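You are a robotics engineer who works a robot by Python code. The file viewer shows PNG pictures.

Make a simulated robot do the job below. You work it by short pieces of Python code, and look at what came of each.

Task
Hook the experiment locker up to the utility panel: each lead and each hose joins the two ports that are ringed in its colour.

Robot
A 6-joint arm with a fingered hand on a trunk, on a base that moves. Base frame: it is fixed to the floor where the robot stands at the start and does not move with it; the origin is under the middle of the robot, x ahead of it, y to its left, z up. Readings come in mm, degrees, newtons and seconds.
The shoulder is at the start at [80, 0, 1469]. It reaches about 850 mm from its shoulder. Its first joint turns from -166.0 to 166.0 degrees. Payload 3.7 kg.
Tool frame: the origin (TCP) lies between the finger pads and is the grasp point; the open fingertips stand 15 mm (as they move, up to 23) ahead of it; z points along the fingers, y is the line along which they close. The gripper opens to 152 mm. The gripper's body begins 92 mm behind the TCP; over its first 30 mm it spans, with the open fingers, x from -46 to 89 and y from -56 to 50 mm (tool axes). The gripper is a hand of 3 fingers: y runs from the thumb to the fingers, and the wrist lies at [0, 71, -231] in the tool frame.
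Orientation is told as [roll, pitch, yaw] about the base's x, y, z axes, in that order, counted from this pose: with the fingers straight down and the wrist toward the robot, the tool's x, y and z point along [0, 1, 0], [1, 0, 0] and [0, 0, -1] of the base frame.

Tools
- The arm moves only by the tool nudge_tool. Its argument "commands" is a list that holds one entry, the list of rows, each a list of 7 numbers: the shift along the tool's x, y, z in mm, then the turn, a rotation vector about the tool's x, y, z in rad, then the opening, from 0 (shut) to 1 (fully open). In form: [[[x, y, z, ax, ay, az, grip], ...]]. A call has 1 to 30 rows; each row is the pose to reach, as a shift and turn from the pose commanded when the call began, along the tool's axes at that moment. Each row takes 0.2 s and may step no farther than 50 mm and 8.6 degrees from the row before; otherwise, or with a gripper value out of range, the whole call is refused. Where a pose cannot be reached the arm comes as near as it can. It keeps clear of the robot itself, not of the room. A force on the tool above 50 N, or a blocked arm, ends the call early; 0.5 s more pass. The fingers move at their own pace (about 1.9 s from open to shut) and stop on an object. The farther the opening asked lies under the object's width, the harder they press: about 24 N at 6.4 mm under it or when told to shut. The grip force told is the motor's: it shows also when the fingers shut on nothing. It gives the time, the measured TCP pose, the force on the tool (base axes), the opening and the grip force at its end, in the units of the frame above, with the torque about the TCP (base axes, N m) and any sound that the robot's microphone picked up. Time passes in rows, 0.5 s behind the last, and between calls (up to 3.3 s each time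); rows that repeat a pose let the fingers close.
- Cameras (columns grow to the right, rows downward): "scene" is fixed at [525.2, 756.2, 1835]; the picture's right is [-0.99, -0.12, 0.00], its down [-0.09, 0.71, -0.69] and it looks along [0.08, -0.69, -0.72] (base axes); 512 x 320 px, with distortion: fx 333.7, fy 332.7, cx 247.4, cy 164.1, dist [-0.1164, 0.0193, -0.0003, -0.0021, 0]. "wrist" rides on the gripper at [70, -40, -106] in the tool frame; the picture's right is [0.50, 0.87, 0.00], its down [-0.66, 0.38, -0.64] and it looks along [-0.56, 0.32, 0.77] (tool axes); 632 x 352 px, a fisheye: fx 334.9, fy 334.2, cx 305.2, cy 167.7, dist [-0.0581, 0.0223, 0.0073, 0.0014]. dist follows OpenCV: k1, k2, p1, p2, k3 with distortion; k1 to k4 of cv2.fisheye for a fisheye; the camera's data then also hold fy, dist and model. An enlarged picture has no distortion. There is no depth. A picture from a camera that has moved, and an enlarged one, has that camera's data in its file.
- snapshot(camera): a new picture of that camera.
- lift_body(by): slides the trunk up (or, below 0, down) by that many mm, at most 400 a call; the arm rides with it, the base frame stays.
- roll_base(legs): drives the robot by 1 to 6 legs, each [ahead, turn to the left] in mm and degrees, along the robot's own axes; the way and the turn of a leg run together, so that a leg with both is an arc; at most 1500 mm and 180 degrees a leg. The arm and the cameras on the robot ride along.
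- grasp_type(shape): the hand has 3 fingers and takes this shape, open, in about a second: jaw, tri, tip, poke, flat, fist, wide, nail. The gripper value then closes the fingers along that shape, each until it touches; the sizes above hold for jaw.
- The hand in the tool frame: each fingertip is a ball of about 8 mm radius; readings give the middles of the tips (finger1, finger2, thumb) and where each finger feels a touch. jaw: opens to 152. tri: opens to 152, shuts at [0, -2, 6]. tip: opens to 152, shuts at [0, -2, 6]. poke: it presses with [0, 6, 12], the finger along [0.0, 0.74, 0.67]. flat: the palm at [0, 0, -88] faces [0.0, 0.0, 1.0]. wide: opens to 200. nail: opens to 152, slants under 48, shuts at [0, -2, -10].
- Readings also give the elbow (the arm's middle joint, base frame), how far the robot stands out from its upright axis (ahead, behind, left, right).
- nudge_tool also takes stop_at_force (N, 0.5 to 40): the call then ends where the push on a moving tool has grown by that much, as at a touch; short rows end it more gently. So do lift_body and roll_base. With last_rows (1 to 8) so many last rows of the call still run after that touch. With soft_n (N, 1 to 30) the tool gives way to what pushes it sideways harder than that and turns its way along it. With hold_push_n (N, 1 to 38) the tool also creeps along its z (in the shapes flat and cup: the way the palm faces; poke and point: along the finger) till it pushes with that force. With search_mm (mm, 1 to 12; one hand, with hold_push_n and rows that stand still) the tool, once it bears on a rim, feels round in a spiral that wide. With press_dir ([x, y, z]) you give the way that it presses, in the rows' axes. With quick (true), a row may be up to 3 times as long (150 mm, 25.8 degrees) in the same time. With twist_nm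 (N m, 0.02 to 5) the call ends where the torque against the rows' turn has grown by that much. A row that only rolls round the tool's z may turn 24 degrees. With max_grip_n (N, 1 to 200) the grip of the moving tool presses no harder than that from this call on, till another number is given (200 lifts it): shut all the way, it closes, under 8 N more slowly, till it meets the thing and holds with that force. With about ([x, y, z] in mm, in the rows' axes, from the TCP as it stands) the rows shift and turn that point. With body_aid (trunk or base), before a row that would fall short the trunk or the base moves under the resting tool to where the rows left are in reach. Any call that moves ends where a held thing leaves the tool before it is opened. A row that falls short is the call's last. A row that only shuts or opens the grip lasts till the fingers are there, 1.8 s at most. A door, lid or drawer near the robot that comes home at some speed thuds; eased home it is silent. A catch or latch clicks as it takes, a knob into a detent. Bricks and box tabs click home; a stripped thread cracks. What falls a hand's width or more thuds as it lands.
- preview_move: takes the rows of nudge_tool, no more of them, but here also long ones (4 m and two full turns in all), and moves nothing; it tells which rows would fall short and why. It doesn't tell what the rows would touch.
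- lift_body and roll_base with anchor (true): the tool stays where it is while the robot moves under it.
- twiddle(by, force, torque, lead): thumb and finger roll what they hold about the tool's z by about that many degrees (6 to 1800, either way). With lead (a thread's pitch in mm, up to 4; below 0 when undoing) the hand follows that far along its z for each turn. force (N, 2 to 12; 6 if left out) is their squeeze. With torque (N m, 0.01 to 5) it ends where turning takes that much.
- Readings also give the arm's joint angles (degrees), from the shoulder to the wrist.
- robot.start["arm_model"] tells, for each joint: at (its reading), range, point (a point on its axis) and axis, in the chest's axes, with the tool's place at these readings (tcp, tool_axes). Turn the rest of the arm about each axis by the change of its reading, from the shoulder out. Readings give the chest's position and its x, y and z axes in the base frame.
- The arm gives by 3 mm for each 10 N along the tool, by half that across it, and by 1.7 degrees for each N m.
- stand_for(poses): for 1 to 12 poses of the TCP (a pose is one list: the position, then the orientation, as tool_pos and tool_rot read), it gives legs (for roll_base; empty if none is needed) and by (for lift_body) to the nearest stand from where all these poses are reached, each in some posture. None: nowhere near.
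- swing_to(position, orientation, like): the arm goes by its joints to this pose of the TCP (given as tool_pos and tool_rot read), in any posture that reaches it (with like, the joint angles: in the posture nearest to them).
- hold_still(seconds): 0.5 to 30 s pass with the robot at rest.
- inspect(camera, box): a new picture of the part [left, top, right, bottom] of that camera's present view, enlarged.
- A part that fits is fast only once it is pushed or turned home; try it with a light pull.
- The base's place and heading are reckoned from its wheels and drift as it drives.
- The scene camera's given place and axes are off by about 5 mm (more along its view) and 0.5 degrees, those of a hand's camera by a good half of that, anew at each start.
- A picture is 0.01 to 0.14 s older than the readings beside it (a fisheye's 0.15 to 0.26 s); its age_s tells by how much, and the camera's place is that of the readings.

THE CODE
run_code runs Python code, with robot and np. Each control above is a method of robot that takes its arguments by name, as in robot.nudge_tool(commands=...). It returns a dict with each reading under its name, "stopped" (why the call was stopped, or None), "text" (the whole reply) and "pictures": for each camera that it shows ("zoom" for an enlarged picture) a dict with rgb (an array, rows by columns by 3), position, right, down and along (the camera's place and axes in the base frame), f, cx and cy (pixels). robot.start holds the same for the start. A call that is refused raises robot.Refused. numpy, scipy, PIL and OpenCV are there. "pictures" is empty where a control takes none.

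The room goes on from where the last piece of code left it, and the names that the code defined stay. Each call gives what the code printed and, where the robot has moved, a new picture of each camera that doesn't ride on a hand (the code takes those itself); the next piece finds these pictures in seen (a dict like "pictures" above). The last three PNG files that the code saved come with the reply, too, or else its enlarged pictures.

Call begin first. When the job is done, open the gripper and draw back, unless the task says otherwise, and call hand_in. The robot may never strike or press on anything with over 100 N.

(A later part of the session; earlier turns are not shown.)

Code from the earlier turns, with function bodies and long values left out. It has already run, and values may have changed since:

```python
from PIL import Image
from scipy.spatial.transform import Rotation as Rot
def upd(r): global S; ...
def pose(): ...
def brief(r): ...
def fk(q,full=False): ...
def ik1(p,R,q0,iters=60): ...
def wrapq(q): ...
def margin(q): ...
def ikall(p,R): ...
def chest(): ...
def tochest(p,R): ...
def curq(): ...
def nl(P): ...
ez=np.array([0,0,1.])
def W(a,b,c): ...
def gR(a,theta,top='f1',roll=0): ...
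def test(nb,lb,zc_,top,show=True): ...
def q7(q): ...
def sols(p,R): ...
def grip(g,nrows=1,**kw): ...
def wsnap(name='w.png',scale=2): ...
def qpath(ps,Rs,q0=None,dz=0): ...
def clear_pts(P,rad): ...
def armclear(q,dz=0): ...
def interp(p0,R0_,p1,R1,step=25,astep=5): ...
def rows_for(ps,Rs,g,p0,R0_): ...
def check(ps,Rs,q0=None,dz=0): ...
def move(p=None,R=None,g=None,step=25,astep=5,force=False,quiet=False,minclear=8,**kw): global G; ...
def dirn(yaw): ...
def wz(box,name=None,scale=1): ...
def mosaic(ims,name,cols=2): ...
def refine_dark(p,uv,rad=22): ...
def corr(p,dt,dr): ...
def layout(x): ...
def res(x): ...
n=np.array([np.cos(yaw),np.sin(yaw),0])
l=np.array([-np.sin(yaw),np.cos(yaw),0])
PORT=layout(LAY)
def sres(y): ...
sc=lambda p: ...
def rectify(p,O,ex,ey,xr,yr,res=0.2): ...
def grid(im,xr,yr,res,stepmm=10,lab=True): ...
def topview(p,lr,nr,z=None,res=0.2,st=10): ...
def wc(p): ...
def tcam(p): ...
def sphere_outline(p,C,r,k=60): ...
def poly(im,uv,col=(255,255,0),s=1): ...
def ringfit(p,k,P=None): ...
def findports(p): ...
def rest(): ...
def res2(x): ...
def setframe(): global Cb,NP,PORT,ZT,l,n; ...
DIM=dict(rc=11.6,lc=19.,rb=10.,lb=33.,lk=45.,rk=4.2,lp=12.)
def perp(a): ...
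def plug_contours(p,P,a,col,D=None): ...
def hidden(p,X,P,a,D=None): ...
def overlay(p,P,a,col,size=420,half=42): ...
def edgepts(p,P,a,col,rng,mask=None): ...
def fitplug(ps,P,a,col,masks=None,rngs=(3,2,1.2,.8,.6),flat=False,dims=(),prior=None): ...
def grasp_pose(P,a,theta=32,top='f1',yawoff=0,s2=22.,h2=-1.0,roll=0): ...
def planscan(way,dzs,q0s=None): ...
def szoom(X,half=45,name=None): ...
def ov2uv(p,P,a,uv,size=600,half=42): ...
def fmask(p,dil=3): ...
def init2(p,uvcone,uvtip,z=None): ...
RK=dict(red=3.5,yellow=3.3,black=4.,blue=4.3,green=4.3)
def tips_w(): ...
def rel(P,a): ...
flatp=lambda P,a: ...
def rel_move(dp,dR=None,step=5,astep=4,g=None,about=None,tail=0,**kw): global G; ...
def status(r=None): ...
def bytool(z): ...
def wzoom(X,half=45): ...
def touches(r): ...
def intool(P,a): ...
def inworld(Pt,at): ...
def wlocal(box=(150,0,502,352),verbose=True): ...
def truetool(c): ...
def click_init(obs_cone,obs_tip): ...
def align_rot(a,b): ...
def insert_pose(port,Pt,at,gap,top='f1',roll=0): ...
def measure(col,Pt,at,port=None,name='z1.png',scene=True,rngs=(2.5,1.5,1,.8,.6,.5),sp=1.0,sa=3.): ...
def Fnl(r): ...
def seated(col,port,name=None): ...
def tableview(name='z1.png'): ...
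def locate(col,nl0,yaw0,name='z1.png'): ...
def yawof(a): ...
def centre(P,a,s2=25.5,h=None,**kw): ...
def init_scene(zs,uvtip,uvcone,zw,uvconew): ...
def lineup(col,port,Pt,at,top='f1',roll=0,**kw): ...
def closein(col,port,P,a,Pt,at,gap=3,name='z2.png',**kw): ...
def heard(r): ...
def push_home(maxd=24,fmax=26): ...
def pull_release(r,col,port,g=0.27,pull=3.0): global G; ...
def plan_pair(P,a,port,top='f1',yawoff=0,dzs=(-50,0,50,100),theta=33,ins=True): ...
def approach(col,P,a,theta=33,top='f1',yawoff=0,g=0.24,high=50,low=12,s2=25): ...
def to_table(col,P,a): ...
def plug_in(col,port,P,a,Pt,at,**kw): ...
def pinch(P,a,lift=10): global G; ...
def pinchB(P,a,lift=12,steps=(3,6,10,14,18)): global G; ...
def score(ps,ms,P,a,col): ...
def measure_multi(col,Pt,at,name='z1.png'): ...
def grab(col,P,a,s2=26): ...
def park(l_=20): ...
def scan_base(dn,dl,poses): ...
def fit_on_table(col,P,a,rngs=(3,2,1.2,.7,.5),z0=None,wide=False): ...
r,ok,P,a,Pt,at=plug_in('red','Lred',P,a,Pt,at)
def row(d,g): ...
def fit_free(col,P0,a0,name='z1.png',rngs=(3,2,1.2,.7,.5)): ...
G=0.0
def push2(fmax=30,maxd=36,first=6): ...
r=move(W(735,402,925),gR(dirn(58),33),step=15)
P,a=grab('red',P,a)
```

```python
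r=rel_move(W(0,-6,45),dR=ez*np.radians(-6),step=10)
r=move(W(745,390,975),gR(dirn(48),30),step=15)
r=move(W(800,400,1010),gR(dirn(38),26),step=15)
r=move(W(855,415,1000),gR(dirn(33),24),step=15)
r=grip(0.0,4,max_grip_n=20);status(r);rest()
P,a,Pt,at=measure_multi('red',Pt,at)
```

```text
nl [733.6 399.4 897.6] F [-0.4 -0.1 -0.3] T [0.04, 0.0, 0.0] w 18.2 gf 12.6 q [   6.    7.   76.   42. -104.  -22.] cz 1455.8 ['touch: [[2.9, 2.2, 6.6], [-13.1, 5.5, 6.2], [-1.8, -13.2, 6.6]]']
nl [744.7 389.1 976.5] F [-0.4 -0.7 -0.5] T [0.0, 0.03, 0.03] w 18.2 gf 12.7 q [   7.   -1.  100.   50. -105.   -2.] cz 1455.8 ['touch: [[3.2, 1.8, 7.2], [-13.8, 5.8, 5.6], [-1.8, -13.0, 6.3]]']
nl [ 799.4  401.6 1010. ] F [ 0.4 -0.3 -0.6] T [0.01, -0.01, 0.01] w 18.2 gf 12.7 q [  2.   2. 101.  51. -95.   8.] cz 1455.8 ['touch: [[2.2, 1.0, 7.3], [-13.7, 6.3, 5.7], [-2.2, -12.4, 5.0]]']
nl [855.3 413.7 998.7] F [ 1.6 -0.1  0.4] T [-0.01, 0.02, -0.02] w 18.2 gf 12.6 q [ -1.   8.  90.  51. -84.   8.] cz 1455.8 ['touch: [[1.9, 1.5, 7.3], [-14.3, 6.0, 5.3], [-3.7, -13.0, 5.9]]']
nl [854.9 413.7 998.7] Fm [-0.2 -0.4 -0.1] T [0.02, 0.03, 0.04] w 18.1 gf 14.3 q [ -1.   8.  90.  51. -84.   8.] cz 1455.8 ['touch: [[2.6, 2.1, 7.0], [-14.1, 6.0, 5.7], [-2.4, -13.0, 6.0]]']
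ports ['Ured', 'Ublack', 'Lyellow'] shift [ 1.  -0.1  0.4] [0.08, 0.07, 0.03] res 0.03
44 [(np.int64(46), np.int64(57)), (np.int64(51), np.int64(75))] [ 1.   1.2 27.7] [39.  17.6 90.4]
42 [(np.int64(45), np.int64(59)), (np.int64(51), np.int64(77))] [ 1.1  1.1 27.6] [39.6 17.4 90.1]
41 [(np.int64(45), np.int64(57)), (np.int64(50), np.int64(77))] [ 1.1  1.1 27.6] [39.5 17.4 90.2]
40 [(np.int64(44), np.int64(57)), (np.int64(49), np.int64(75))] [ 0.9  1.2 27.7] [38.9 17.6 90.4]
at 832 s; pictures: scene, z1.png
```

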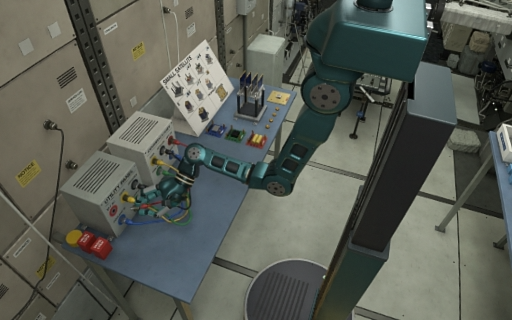

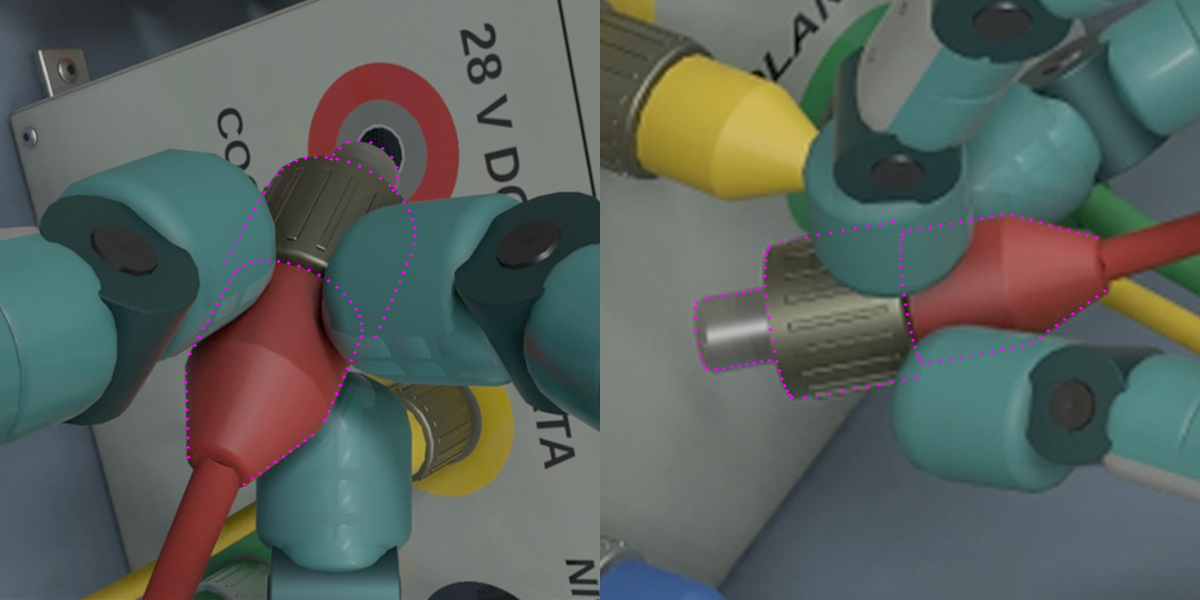

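```python
p1,R1=insert_pose('Ured',Pt,at,22); r=move(p1-28*n+45*ez,R1,step=15)
P,a,Pt,at=lineup('red','Ured',Pt,at)
```

```text
nl [891.5 440.9 998.6] F [-0.1 -0.1  0.1] T [0.01, 0.04, 0.0] w 17.8 gf 13.7 q [-23.   8.  90.  20. -50.  60.] cz 1455.8 ['touch: [[0.3, 2.0, 6.5], [-13.9, 4.7, 6.5], [-4.4, -12.6, 6.9]]']
nl [892.9 439.6 961.5] F [-0.2 -0.7 -1.4] T [-0.03, -0.02, -0.02] w 17.6 gf 13.7 q [-23.   9.  82.  23. -42.  55.] cz 1455.9 ['touch: [[-0.2, 1.2, 7.0], [-13.8, 5.2, 6.2], [-4.3, -13.2, 7.4]]']
nl [920.6 437.8 952.4] F [ 0.3  0.4 -0.2] T [0.0, -0.02, -0.02] w 17.6 gf 13.7 q [-22.  13.  73.  26. -39.  50.] cz 1455.8 ['touch: [[-0.2, 1.9, 6.4], [-14.0, 5.2, 5.6], [-3.6, -13.3, 7.2]]']
ports ['Ured', 'Ublack'] shift [-0.7 -0.   0.1] [-0.1, -0.03, 0.07] res 0.04
plug [943.9 437.1 941.1] [100.    0.2  -2.2] (100, 0.07) in hand [ 0.1 -0.4 27. ] [36.8 16.2 91.6]
tip-port [-11.5  -0.7  -2. ] face-port [-22.3  -0.7  -1.8]
at 837 s; pictures: scene, z1.png
```

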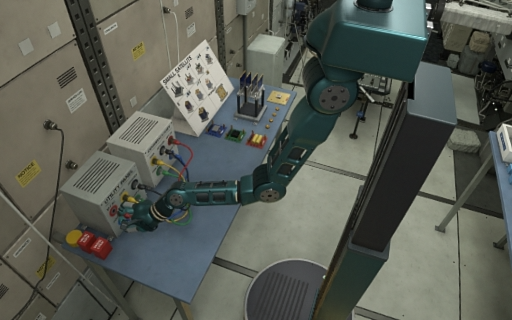

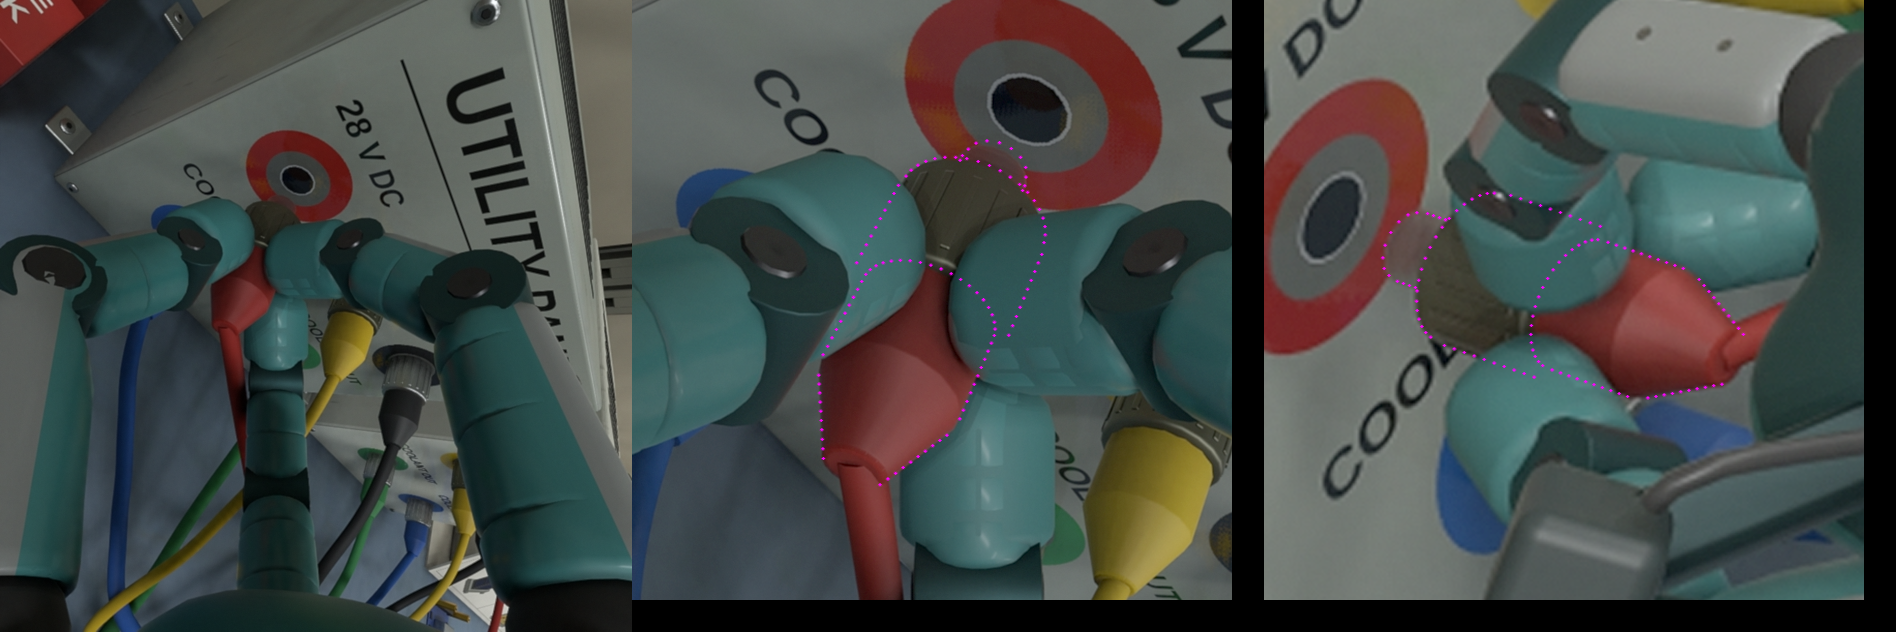

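```python
T=P+DIM['lp']*a
r=rel_move(PORT['Ured']-T-3*n,dR=align_rot(a,n),about=T,step=3,astep=1.5,tail=2,max_grip_n=13)
P,a,Pt,at=measure('red',Pt,at,'Ured','z2.png',rngs=(1.5,1,.8,.6,.5))
print(r['fingertips'])
```

```text
nl [927.2 438.3 954.9] Fm [ 0.3 -0.2 -0.5] T [0.0, 0.01, 0.01] w 17.0 gf 9.8 q [-21.  15.  71.  27. -38.  49.] cz 1455.8 ['touch: [[-1.5, 1.3, 5.4], [-13.8, 5.0, 6.2], [-4.3, -13.2, 6.4]]']
ports ['Ured', 'Ublack'] shift [ 0.3  0.1 -0.6] [0.09, 0.02, -0.18] res 0.05
plug [953.6 437.  942.3] [100.    0.4  -0. ] (96, 0.07) in hand [-0.6  0.1 28.6] [37.3 16.4 91.3]
tip-port [-1.8 -0.9 -0.5] face-port [-12.6  -0.9  -0.5]
[[5.4, 3.3, 1.3], [-17.2, 9.7, 7.4], [0.3, -17.4, 6.2]]
at 838 s; pictures: scene, z2.png
```

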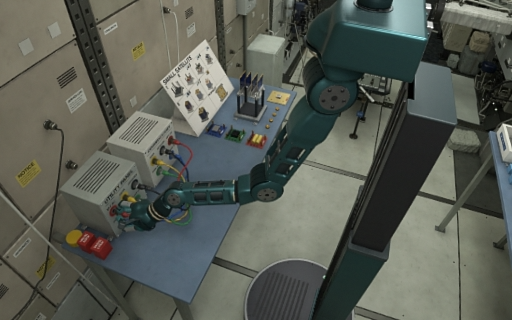

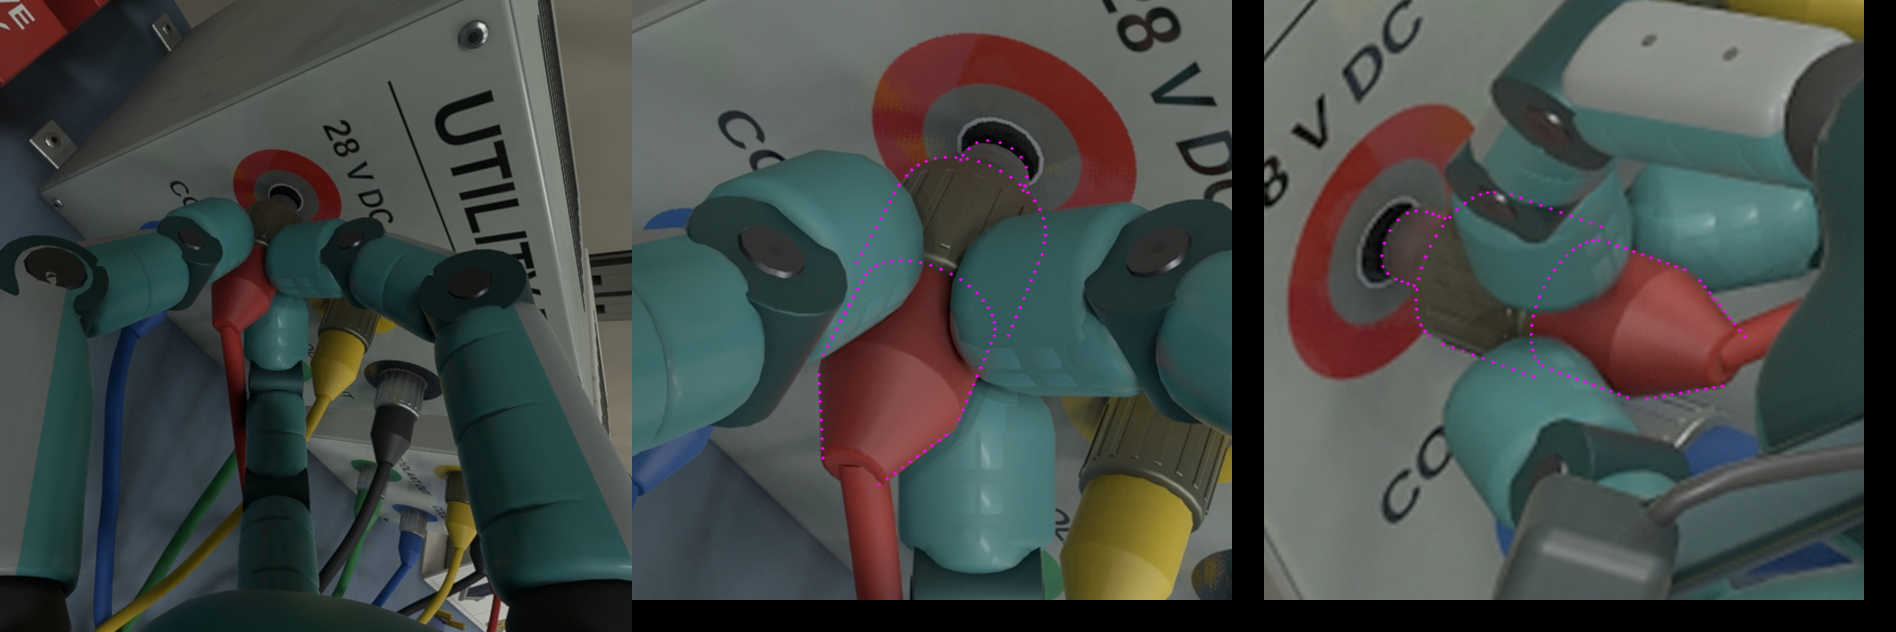

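```python
r=rel_move(W(0.3,0.7,0.2),step=1,tail=1)
r=rel_move(10*n,step=1,stop_at_force=5)
r=grip(G,3);status(r)
P,a,Pt,at=measure('red',Pt,at,'Ured',rngs=(1.5,1,.8,.6,.5))
print(r['fingertips'])
```

```text
nl [928.6 439.9 954.4] F [ 0.8 -1.2 -0.5] T [0.01, 0.03, -0.01] w 17.0 gf 8.7 q [-22.  15.  71.  27. -38.  49.] cz 1455.9 ['touch: [[-1.3, 1.3, 5.0], [-14.1, 4.2, 6.6], [-4.5, -13.0, 7.4]]']
nl [932.7 438.8 957. ] F [-2.   0.4  0.2] T [0.0, 0.04, -0.02] w 17.1 gf 13.7 q [-21.  16.  70.  27. -38.  49.] cz 1456.4 ['touch: [[-0.8, 2.0, 6.3], [-15.7, 4.2, 7.1], [-3.8, -13.0, 7.1]]', "stopped in row 9: the force on the tool changed by as much as was asked; the commanded pose now lies on the row's line, as far along as the tool got"]
nl [932.8 438.6 956.8] Fm [-2.9 -0.1  0.3] T [0.0, 0.0, 0.01] w 17.1 gf 13.0 q [-21.  16.  70.  27. -38.  48.] cz 1456.5 ['touch: [[-0.9, 2.3, 7.8], [-14.7, 5.2, 7.2], [-3.9, -11.9, 7.2]]']
ports ['Ured', 'Ublack'] shift [ 0.3  0.7 -0.3] [0.04, -0.05, 0.01] res 0.01
plug [957.7 439.3 945.8] [99.9  3.7  3.5] (80, 0.07) in hand [ 0.7 -0.7 26.8] [41.6 15.  89.7]
tip-port [2.4 1.8 3.4] face-port [-8.4  1.4  3. ]
[[4.0, 1.7, 1.4], [-17.2, 9.7, 7.4], [0.3, -17.4, 6.2]]
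at 842 s; pictures: scene, z1.png
```

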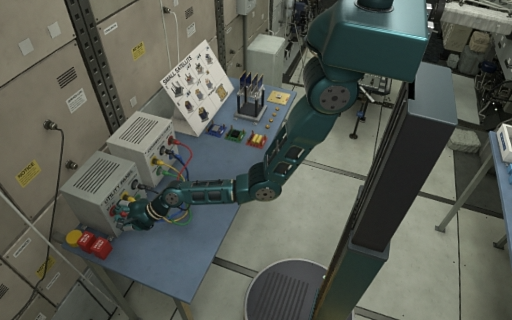

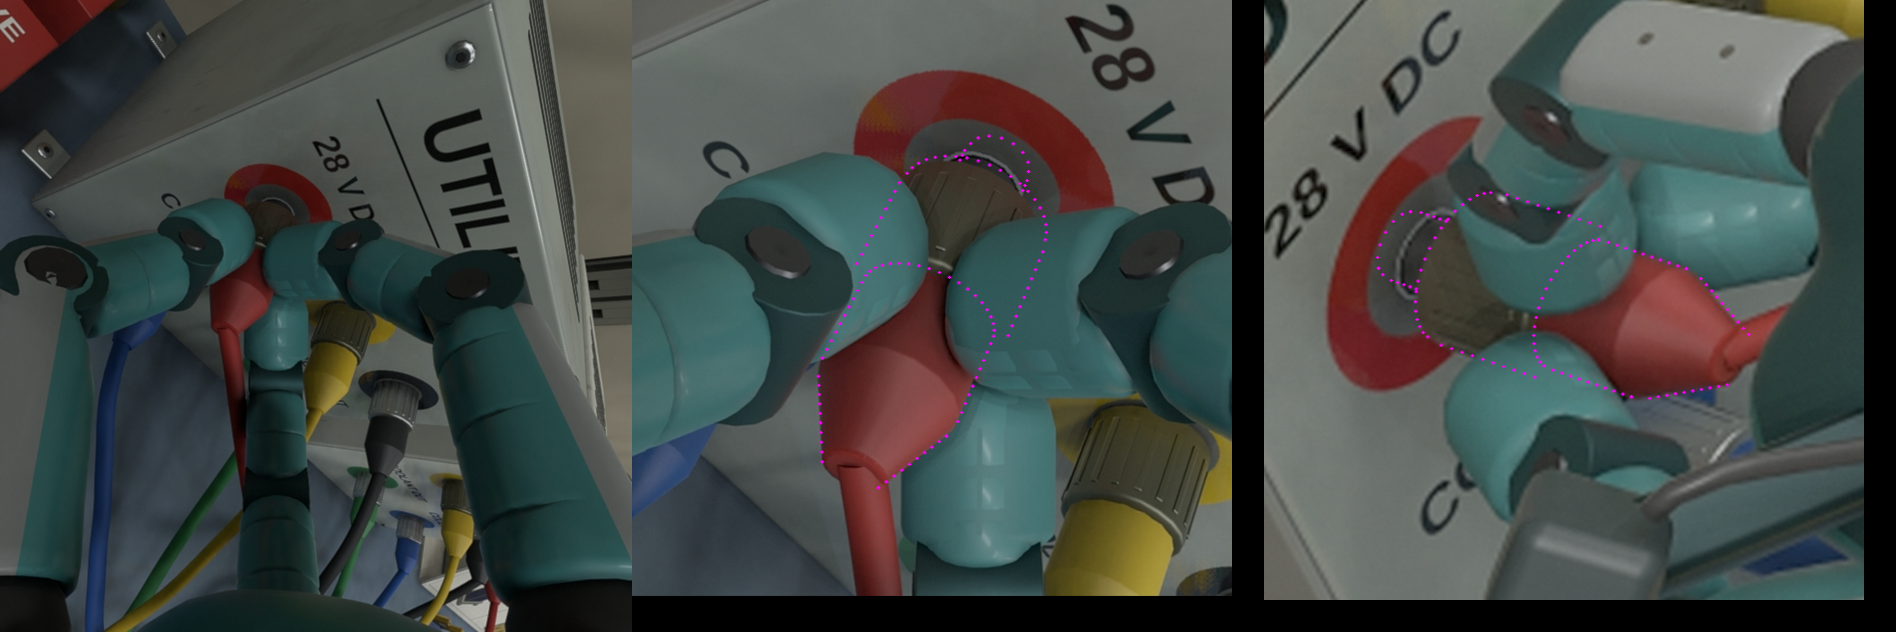

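```python
def fit_in(col,port,depth=-7.5,a0=None,name='z1.png'):
    DIM['rk']=RK[col]; a0=n if a0 is None else a0
    y,cw=wlocal();tt,RR=truetool(cw);P0=PORT[port]+depth*a0
    zw=corr(wzoom(P0-18*a0,42),y[:3],y[3:]);zs=szoom(P0-14*a0,42);ps=[zw,zs];ms=[fmask(zw),fmask(zs,2)]
    out=[]
    for tl in (-6,0,6):
        a1=Rot.from_rotvec(l*np.radians(tl)).apply(a0);P1=PORT[port]+depth*a1
        P,a,e=fitplug(ps,P1,a1,col,ms,rngs=(2.5,1.5,1,.7,.5),prior=lambda P,a:list(np.cross(PORT[port]+1.5*n-P,a)*2.5)+list((a-a0)*0.3))
        s=score(ps,ms,P,a,col);out.append((sum(g-0.4*t for g,t in s),P,a,e))
    out.sort(key=lambda o:-o[0])
    for o in out: print(round(o[0]),'face-port',nl(o[1]-PORT[port]),'axis',nl(o[2]*100),o[3])
    _,P,a,e=out[0]
    mosaic([overlay(p,P,a,col,600) for p in ps],name,2)
    print('tips rel',rel(P,a).tolist())
    return P,a,tt,RR
P,a,tt,RR=fit_in('red','Ured')
```

```text
ports ['Ured', 'Ublack'] shift [ 0.3  0.7 -0.3] [0.04, -0.05, 0.01] res 0.01
25 face-port [-8.3  0.6  1. ] axis [100.    0.9  -3. ] (91, 0.07)
21 face-port [-8.2  0.6  1. ] axis [100.    0.9  -3. ] (88, 0.08)
9 face-port [-9.3  0.7  1.1] axis [99.3 -6.7 -9.8] (89, 0.1)
tips rel [[-22.5118773007808, 0.3689277423065956, 15.664627945169626], [-23.2634486776794, -16.855800338728535, -0.2156706351413628], [-22.117845510201427, 15.306178870088166, 2.3131011525664182]]
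at 842 s; pictures: z1.png
```

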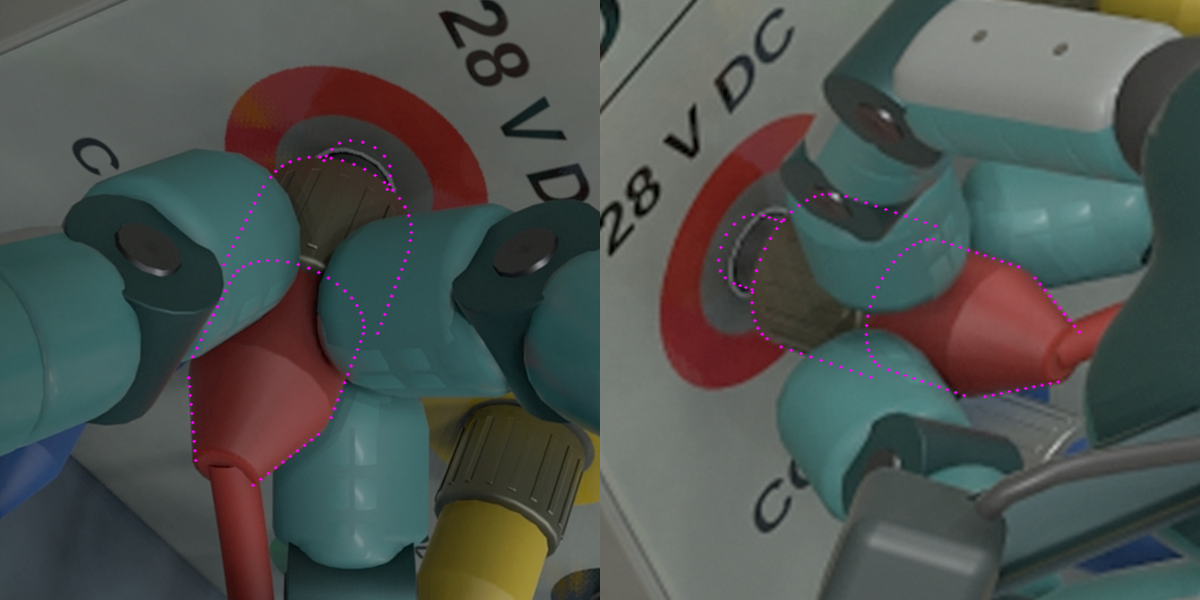

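```python
t,R=pose()
rows=[row(W(1.0,-0.3,-1.0),0.0),row(W(2,-0.4,-1.9),0.0)]
for i in range(1,8): rows.append(row(W(2+2*i,-0.4,-1.9-0.24*i),0.0))
rows+=[rows[-1]]*2
r=upd(robot.nudge_tool(commands=[rows],max_grip_n=22));status(r);print(r['fingertips'])
P,a,tt,RR=fit_in('red','Ured',depth=(0 if heard(r) else -5))
```

```text
nl [937.  439.6 956.2] F [ 0.2 -0.6  0.2] T [0.0, -0.01, -0.03] w 4.6 gf 0.1 q [-21.  16.  70.  27. -38.  48.] cz 1456.4 ['stopped in row 4: the held thing left the tool; the commanded pose is now the measured one']
[[6.6, 4.2, 6.2], [-9.9, 6.3, 5.8], [0.4, -12.0, 6.1]]
ports ['Ured', 'Ublack'] shift [-0.2 -0.2  1.3] [-0.06, 0.17, -0.02] res 0.03
-6 face-port [-5.4  0.3 -0.1] axis [99.9 -4.8  0.7] (26, 0.08)
-14 face-port [-3.  -0.5 -0.3] axis [99.3  9.4  6.7] (25, 0.07)
-14 face-port [-3.3 -0.1 -0.6] axis [99.2  2.1 12.6] (25, 0.13)
tips rel [[-14.831571635447155, -0.4095094046121579, 18.168194471201495], [-20.58093948705385, -10.2651267666467, 6.059041911254404], [-20.520388032181884, 10.736230080349097, 6.155706829683695]]
at 843 s; pictures: scene, z1.png
```

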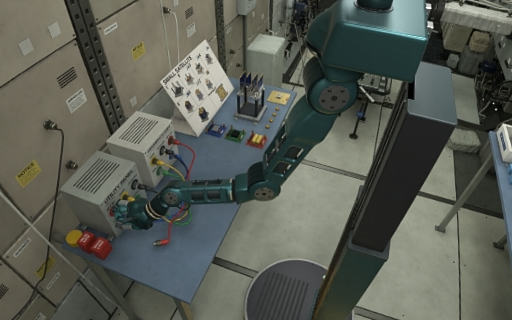

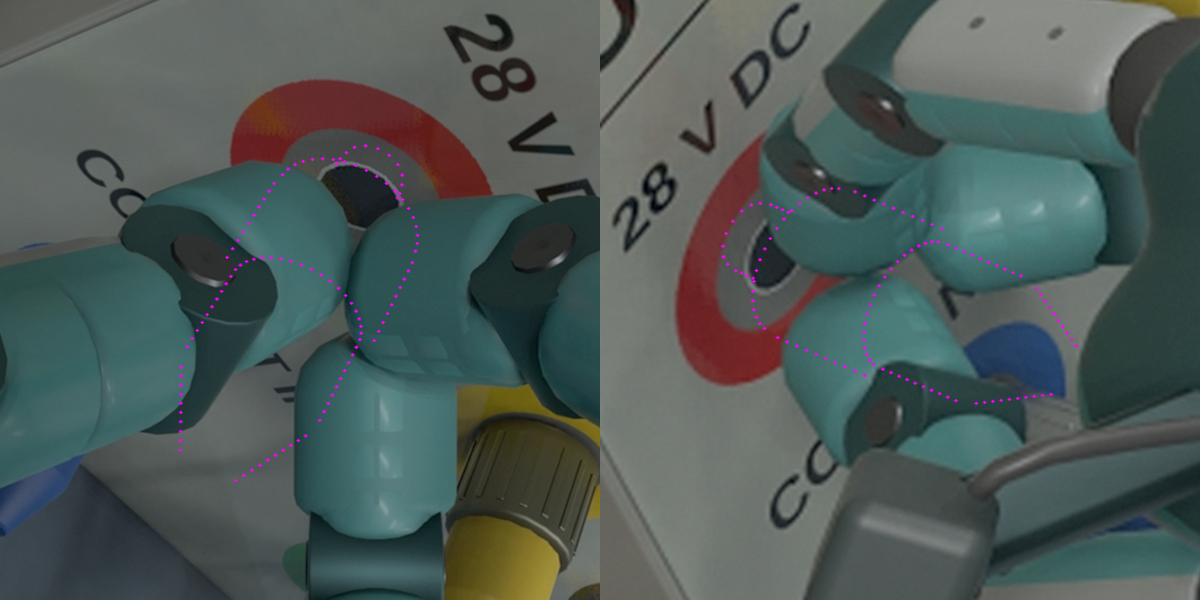

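```python
r=rel_move(W(-30,0,20),step=8,g=0.22,max_grip_n=200)
r=move(W(870,400,1050),gR(dirn(0),30),step=15)
r=move(W(830,20,1100),gR(dirn(-35),33))
tableview()
z=robot.inspect(camera='scene',box=[95,140,235,285])['pictures']['zoom']; Image.fromarray(z['rgb']).save('z2.png')
```

```text
nl [904.5 439.2 976.9] F [ 0.5  0.  -0.4] T [-0.01, 0.02, 0.02] w 32.7 gf 0.1 q [-23.  10.  82.  22. -44.  55.] cz 1455.9 []
nl [ 870.6  399.9 1049.5] F [ 0.4  0.3 -0.5] T [0.0, -0.02, 0.0] w 32.7 gf 0.1 q [-16.   6. 108.  24. -72.  60.] cz 1455.9 []
nl [ 830.7   21.2 1102.2] F [ 0.9  0.2 -0.4] T [0.01, 0.0, 0.0] w 32.7 gf 0.0 q [ 33.  11. 116.  32. -91.  56.] cz 1455.9 []
at 850 s; pictures: scene, z1.png, z2.png
```

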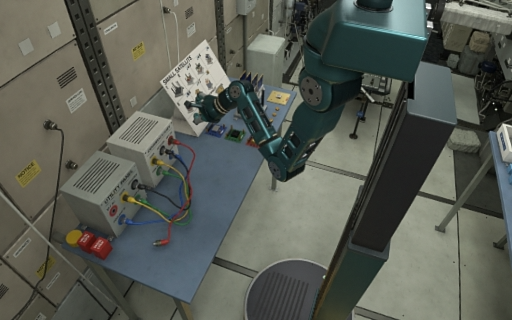

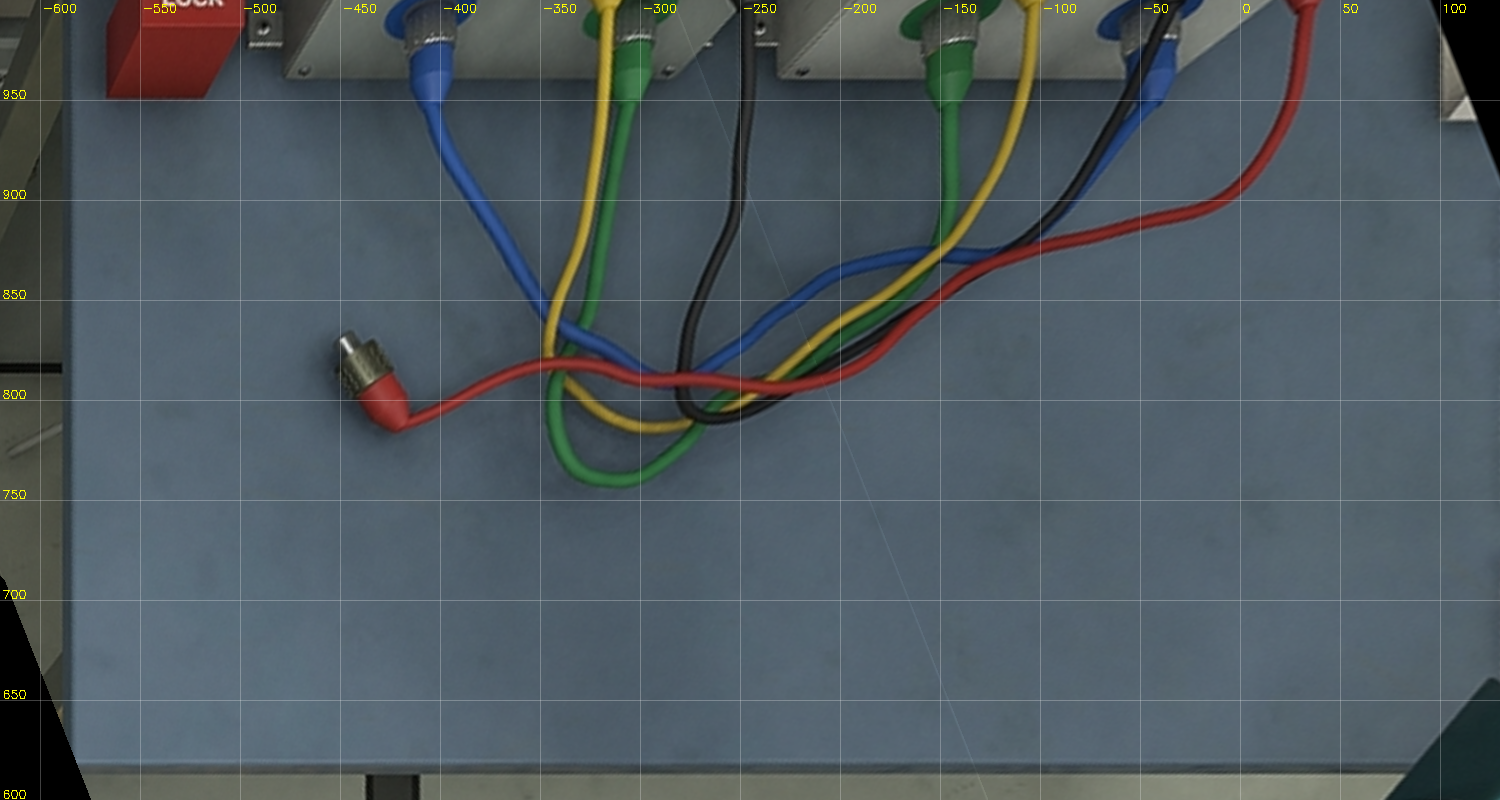

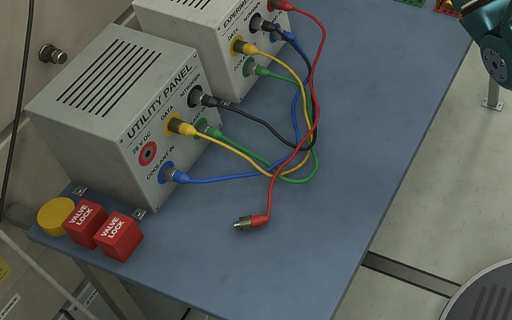

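```python
P,a=locate('red',(825,443),30,'z2.png')
plan_pair(P,a,'Ured','f1',14,(0,),33,ins=False)
r=move(W(820,300,1070),gR(dirn(10),33))
r=move(W(800,420,970),gR(dirn(40),33))
P,a=approach('red',P+W(1,-4,0),a,theta=34,yawoff=14,g=0.22,high=60,low=14)
```

```text
red [820.3 445.1 835.8] yaw 34.3 (119, 0.09)
cz 1456 [ -2.  11.  69.  46. -88.  -9.] {'ok': True, 'margin': np.float64(27.1), 'clear': array([268., 194., 124.,  83.,  29.,  96.]), 'qend': array([ -2.,  12.,  66.,  46., -86., -11.])} maxstep 10.0
nl [ 819.9  299.5 1071.8] F [0.8 0.5 0.4] T [0.01, -0.04, -0.04] w 32.7 gf 0.1 q [  8.   2. 121.  42. -98.  41.] cz 1455.9 []
nl [799.6 419.7 969.9] F [-0.3 -0.5  0.5] T [-0.01, -0.01, -0.01] w 32.7 gf 0.1 q [ -2.   5.  94.  47. -94.  10.] cz 1456.0 []
nl [802.3 428.3 903.8] F [ 0.7 -0.6 -1.1] T [-0.01, -0.01, 0.01] w 32.7 gf 0.1 q [ -2.  11.  72.  46. -90.  -6.] cz 1456.5 []
nl [798.7 427.8 870.4] F [0.4 0.3 0.3] T [0.0, 0.0, 0.0] w 32.7 gf 0.0 q [ -2.  13.  62.  45. -85. -12.] cz 1456.4 []
nl [803.7 426.3 859.9] F [-0.8  0.3  0.7] T [-0.04, -0.03, -0.01] w 32.8 gf 0.1 q [ -2.  15.  56.  46. -82. -15.] cz 1455.6 []
plug [821.7 441.7 833.2] yaw 31.6 (62, 76) tips rel [[-5.5, 1.4, 44.7], [-19.7, -25.1, 11.8], [-31.5, 16.5, 13.3]]
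at 858 s; pictures: scene, z2.png, z1.png
```

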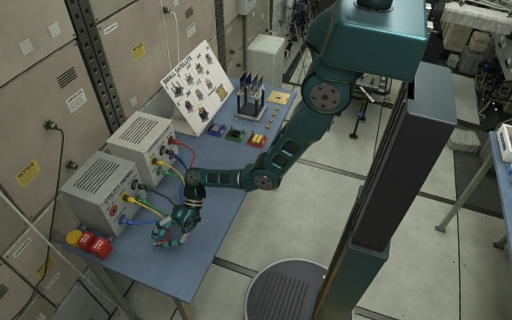

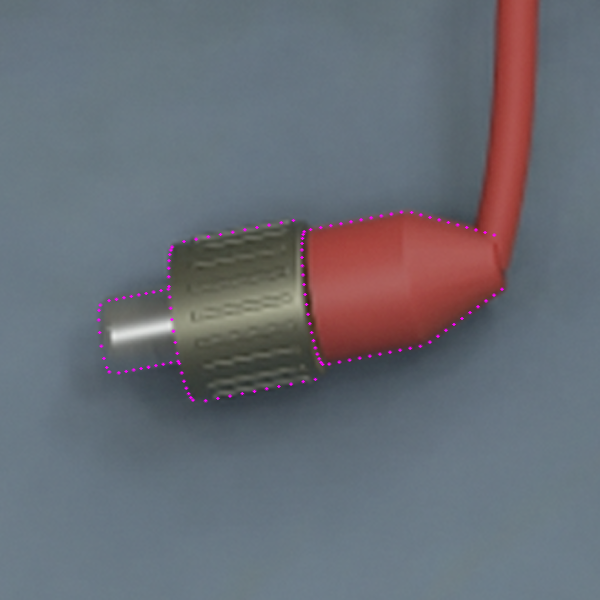

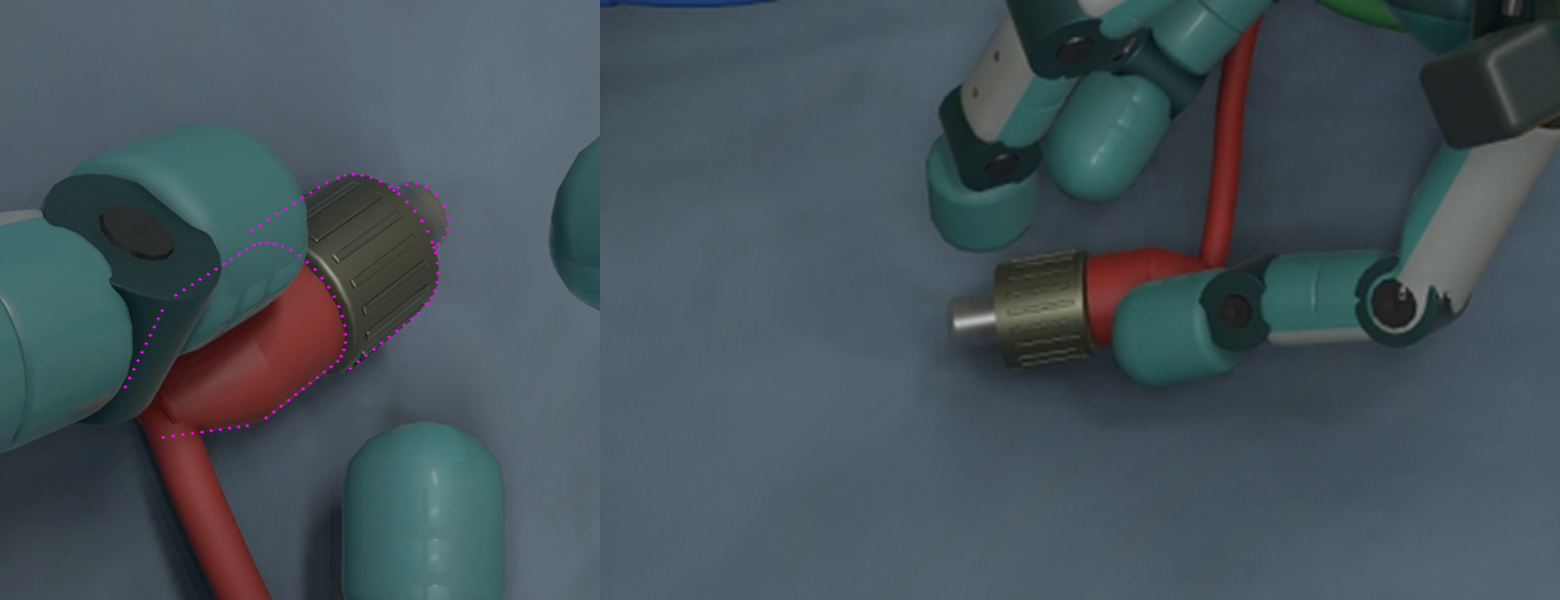

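```python
centre(P,a,s2=27,h=5)
P,a,im0=fit_on_table('red',P,a,z0=833)
m=rel(P,a)[1:].mean(0)
if abs(m[1])>1.5 or abs(m[0]+27)>1.5: centre(P,a,s2=27,h=4)
P,a,im=to_table('red',P,a)
mosaic([im0,im,szoom(P-20*a,70)],'z1.png',3)
```

```text
nl [800.4 430.2 851.9] F [ 0.5 -0.6  1.4] T [-0.05, -0.01, 0.05] w 32.7 gf 0.1 q [ -2.  15.  54.  47. -80. -16.] cz 1455.6 []
plug [820.1 443.2 832.4] yaw 25.7 (67, 85) tips rel [[-6.0, 3.7, 37.7], [-16.9, -23.0, 5.1], [-33.4, 16.2, 6.3]]
nl [797.6 432.1 851. ] F [ 0.5 -0.5  0.9] T [-0.07, 0.0, -0.01] w 32.7 gf 0.1 q [ -2.  15.  54.  47. -80. -16.] cz 1455.5 []
nl [798.3 432.1 849. ] Fm [-0.2  0.3  0.9] T [0.0, 0.02, 0.03] w 29.4 gf 0.0 q [ -2.  15.  54.  47. -80. -16.] cz 1455.5 []
nl [797.3 432.2 844.6] Fm [0.1 0.2 1.6] T [-0.05, 0.0, 0.02] w 28.6 gf 0.1 q [ -2.  16.  52.  47. -78. -18.] cz 1455.5 []
nl [797.1 431.7 843.3] Fm [0.1 0.1 1.5] T [-0.08, 0.02, -0.01] w 28.7 gf 0.1 q [ -3.  16.  51.  47. -78. -18.] cz 1455.6 []
nl [797.1 431.6 842.2] Fm [0.3 0.3 2.3] T [-0.1, 0.01, 0.01] w 28.7 gf 0.0 q [ -2.  16.  50.  47. -78. -18.] cz 1455.6 ['touch: [-, -, [-5.2, -24.3, 14.9]]']
nl [797.4 431.8 841.7] Fm [-1.3 -0.2  5.5] T [-0.04, 0.07, 0.03] w 27.4 gf 0.2 q [ -2.  16.  50.  47. -78. -19.] cz 1455.9 ['touch: [-, -, [-4.9, -22.7, 14.8]]']
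plug [824.2 443.2 832.4] yaw 18.5 (68, 77) tips rel [[-14.1, 5.6, 23.3], [-20.2, -18.8, -3.9], [-38.4, 13.6, -2.2]]
at 867 s; pictures: scene, z1.png
```

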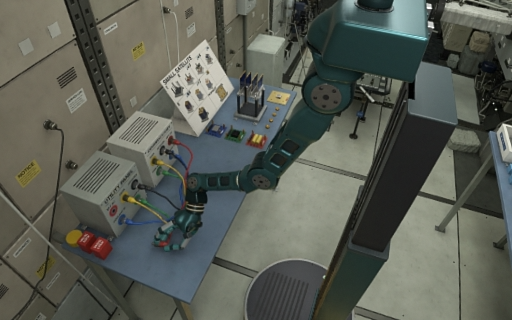

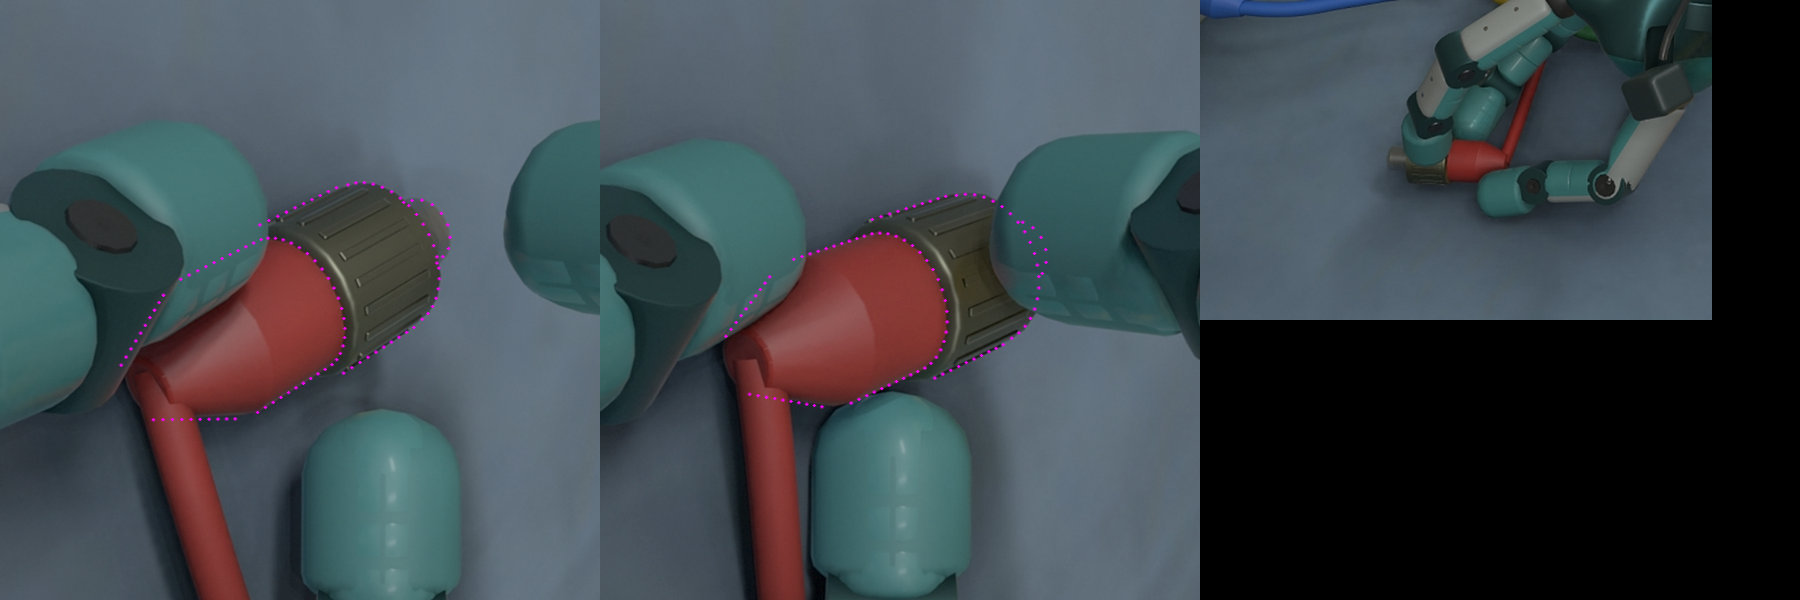

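```python
mid=np.mean(tips_w()[1:],0)
r=rel_move(4*np.array([a[0],a[1],0])+2.0*ez,dR=ez*np.radians(-5),about=mid,step=1.5,astep=2,tail=1)
G=0.17;r=grip(G,2,max_grip_n=200);status(r)
G=0.155;r=grip(G,3,max_grip_n=200);status(r);print(r['fingertips'])
hy=yawof(pose()[1][:,2]);print('hand yaw',hy)
mid=np.mean(tips_w()[1:],0)
try:
    P,a,im=fit_on_table('red',mid+25*dirn(hy-8)+3*ez,dirn(hy-8),wide=True)
except Exception as e: print(e); im=wzoom(mid,45)
mosaic([im,szoom(mid,60)],'z1.png',2)
```

```text
nl [800.5 433.  843.5] F [-1.3 -1.5  2.4] T [-0.01, 0.04, 0.02] w 27.1 gf 0.2 q [ -4.  13.  54.  48. -75. -13.] cz 1455.9 ['touch: [-, -, [-4.8, -24.6, 15.7]]']
nl [801.  432.  842.8] Fm [-0.7 -0.3  1.8] T [-0.04, 0.03, 0.04] w 25.3 gf 0.1 q [ -4.  14.  54.  48. -75. -13.] cz 1456.2 ['touch: [-, -, [-1.6, -14.9, 8.3]]']
nl [800.7 433.  843.9] Fm [-0.  -0.1  0.8] T [-0.03, -0.02, 0.04] w 21.3 gf 1.1 q [ -4.  14.  54.  48. -75. -13.] cz 1456.3 ['touch: [-, [-11.4, 2.8, 7.4], [-3.0, -13.1, 7.7]]']
[[13.2, 7.8, 4.6], [-13.2, 7.6, 5.5], [-0.2, -17.7, 6.3]]
hand yaw 43.4
plug [829.7 450.8 832.4] yaw 27.0 (48, 54) tips rel [[-22.0, 0.2, 21.7], [-29.9, -15.2, 1.8], [-38.0, 12.0, 0.8]]
at 870 s; pictures: scene, z1.png
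```

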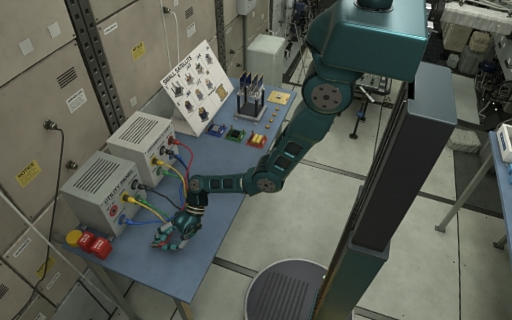

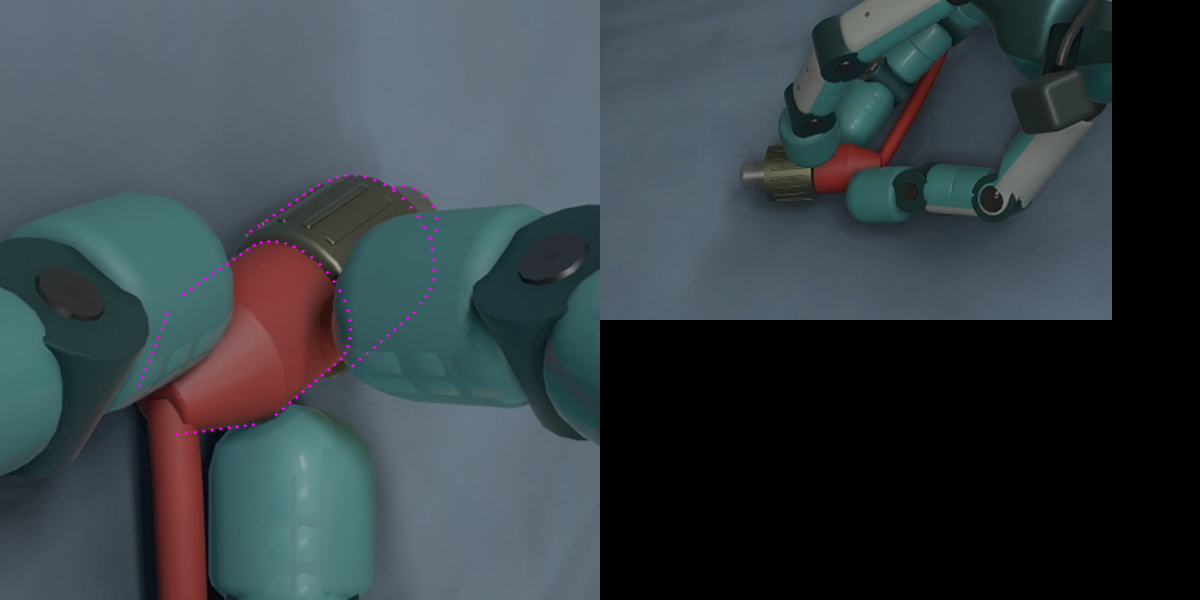

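```python
G=0.2;r=grip(G,2,max_grip_n=200);status(r)
P,a,im0=fit_on_table('red',P,a,z0=833)
mid=np.mean(tips_w()[1:],0); hy=yawof(pose()[1][:,2])
dy=float(np.clip(yawof(a)+5-hy,-14,0))
r=rel_move(0.5*ez,dR=ez*np.radians(dy),about=mid,step=1.5,astep=2.5,tail=1)
P,a,im0=fit_on_table('red',P,a,z0=833)
centre(P,a,s2=25)
P,a,im1=fit_on_table('red',P,a,z0=833)
mosaic([im0,im1,szoom(P-20*a,70)],'z1.png',3)
```

```text
nl [800.7 433.2 843.4] Fm [0.2 0.3 1.6] T [-0.02, 0.01, 0.01] w 31.7 gf 0.1 q [ -4.  14.  54.  48. -75. -13.] cz 1456.2 []
plug [828.5 448.9 833.3] yaw 31.3 (73, 87) tips rel [[-13.8, 3.7, 26.0], [-29.6, -19.9, -3.9], [-37.9, 21.5, -2.7]]
nl [800.7 432.6 843.7] F [0.1 0.  0.4] T [-0.01, 0.04, 0.02] w 30.6 gf 0.2 q [ -6.  10.  60.  49. -69.  -6.] cz 1456.2 []
plug [828.7 446.9 832.6] yaw 28.3 (84, 95) tips rel [[-13.2, 2.1, 27.0], [-29.9, -20.6, -2.9], [-36.0, 21.5, -1.7]]
nl [807.7 436.6 842.5] F [ 0.6 -1.1  0.2] T [0.02, 0.01, -0.02] w 31.7 gf 0.0 q [ -7.  11.  58.  50. -68.  -6.] cz 1456.2 []
plug [828.6 442.8 831.9] yaw 19.2 (89, 105) tips rel [[-4.1, 5.1, 26.6], [-17.4, -19.9, -3.6], [-29.6, 20.8, -2.2]]
at 873 s; pictures: scene, z1.png
```

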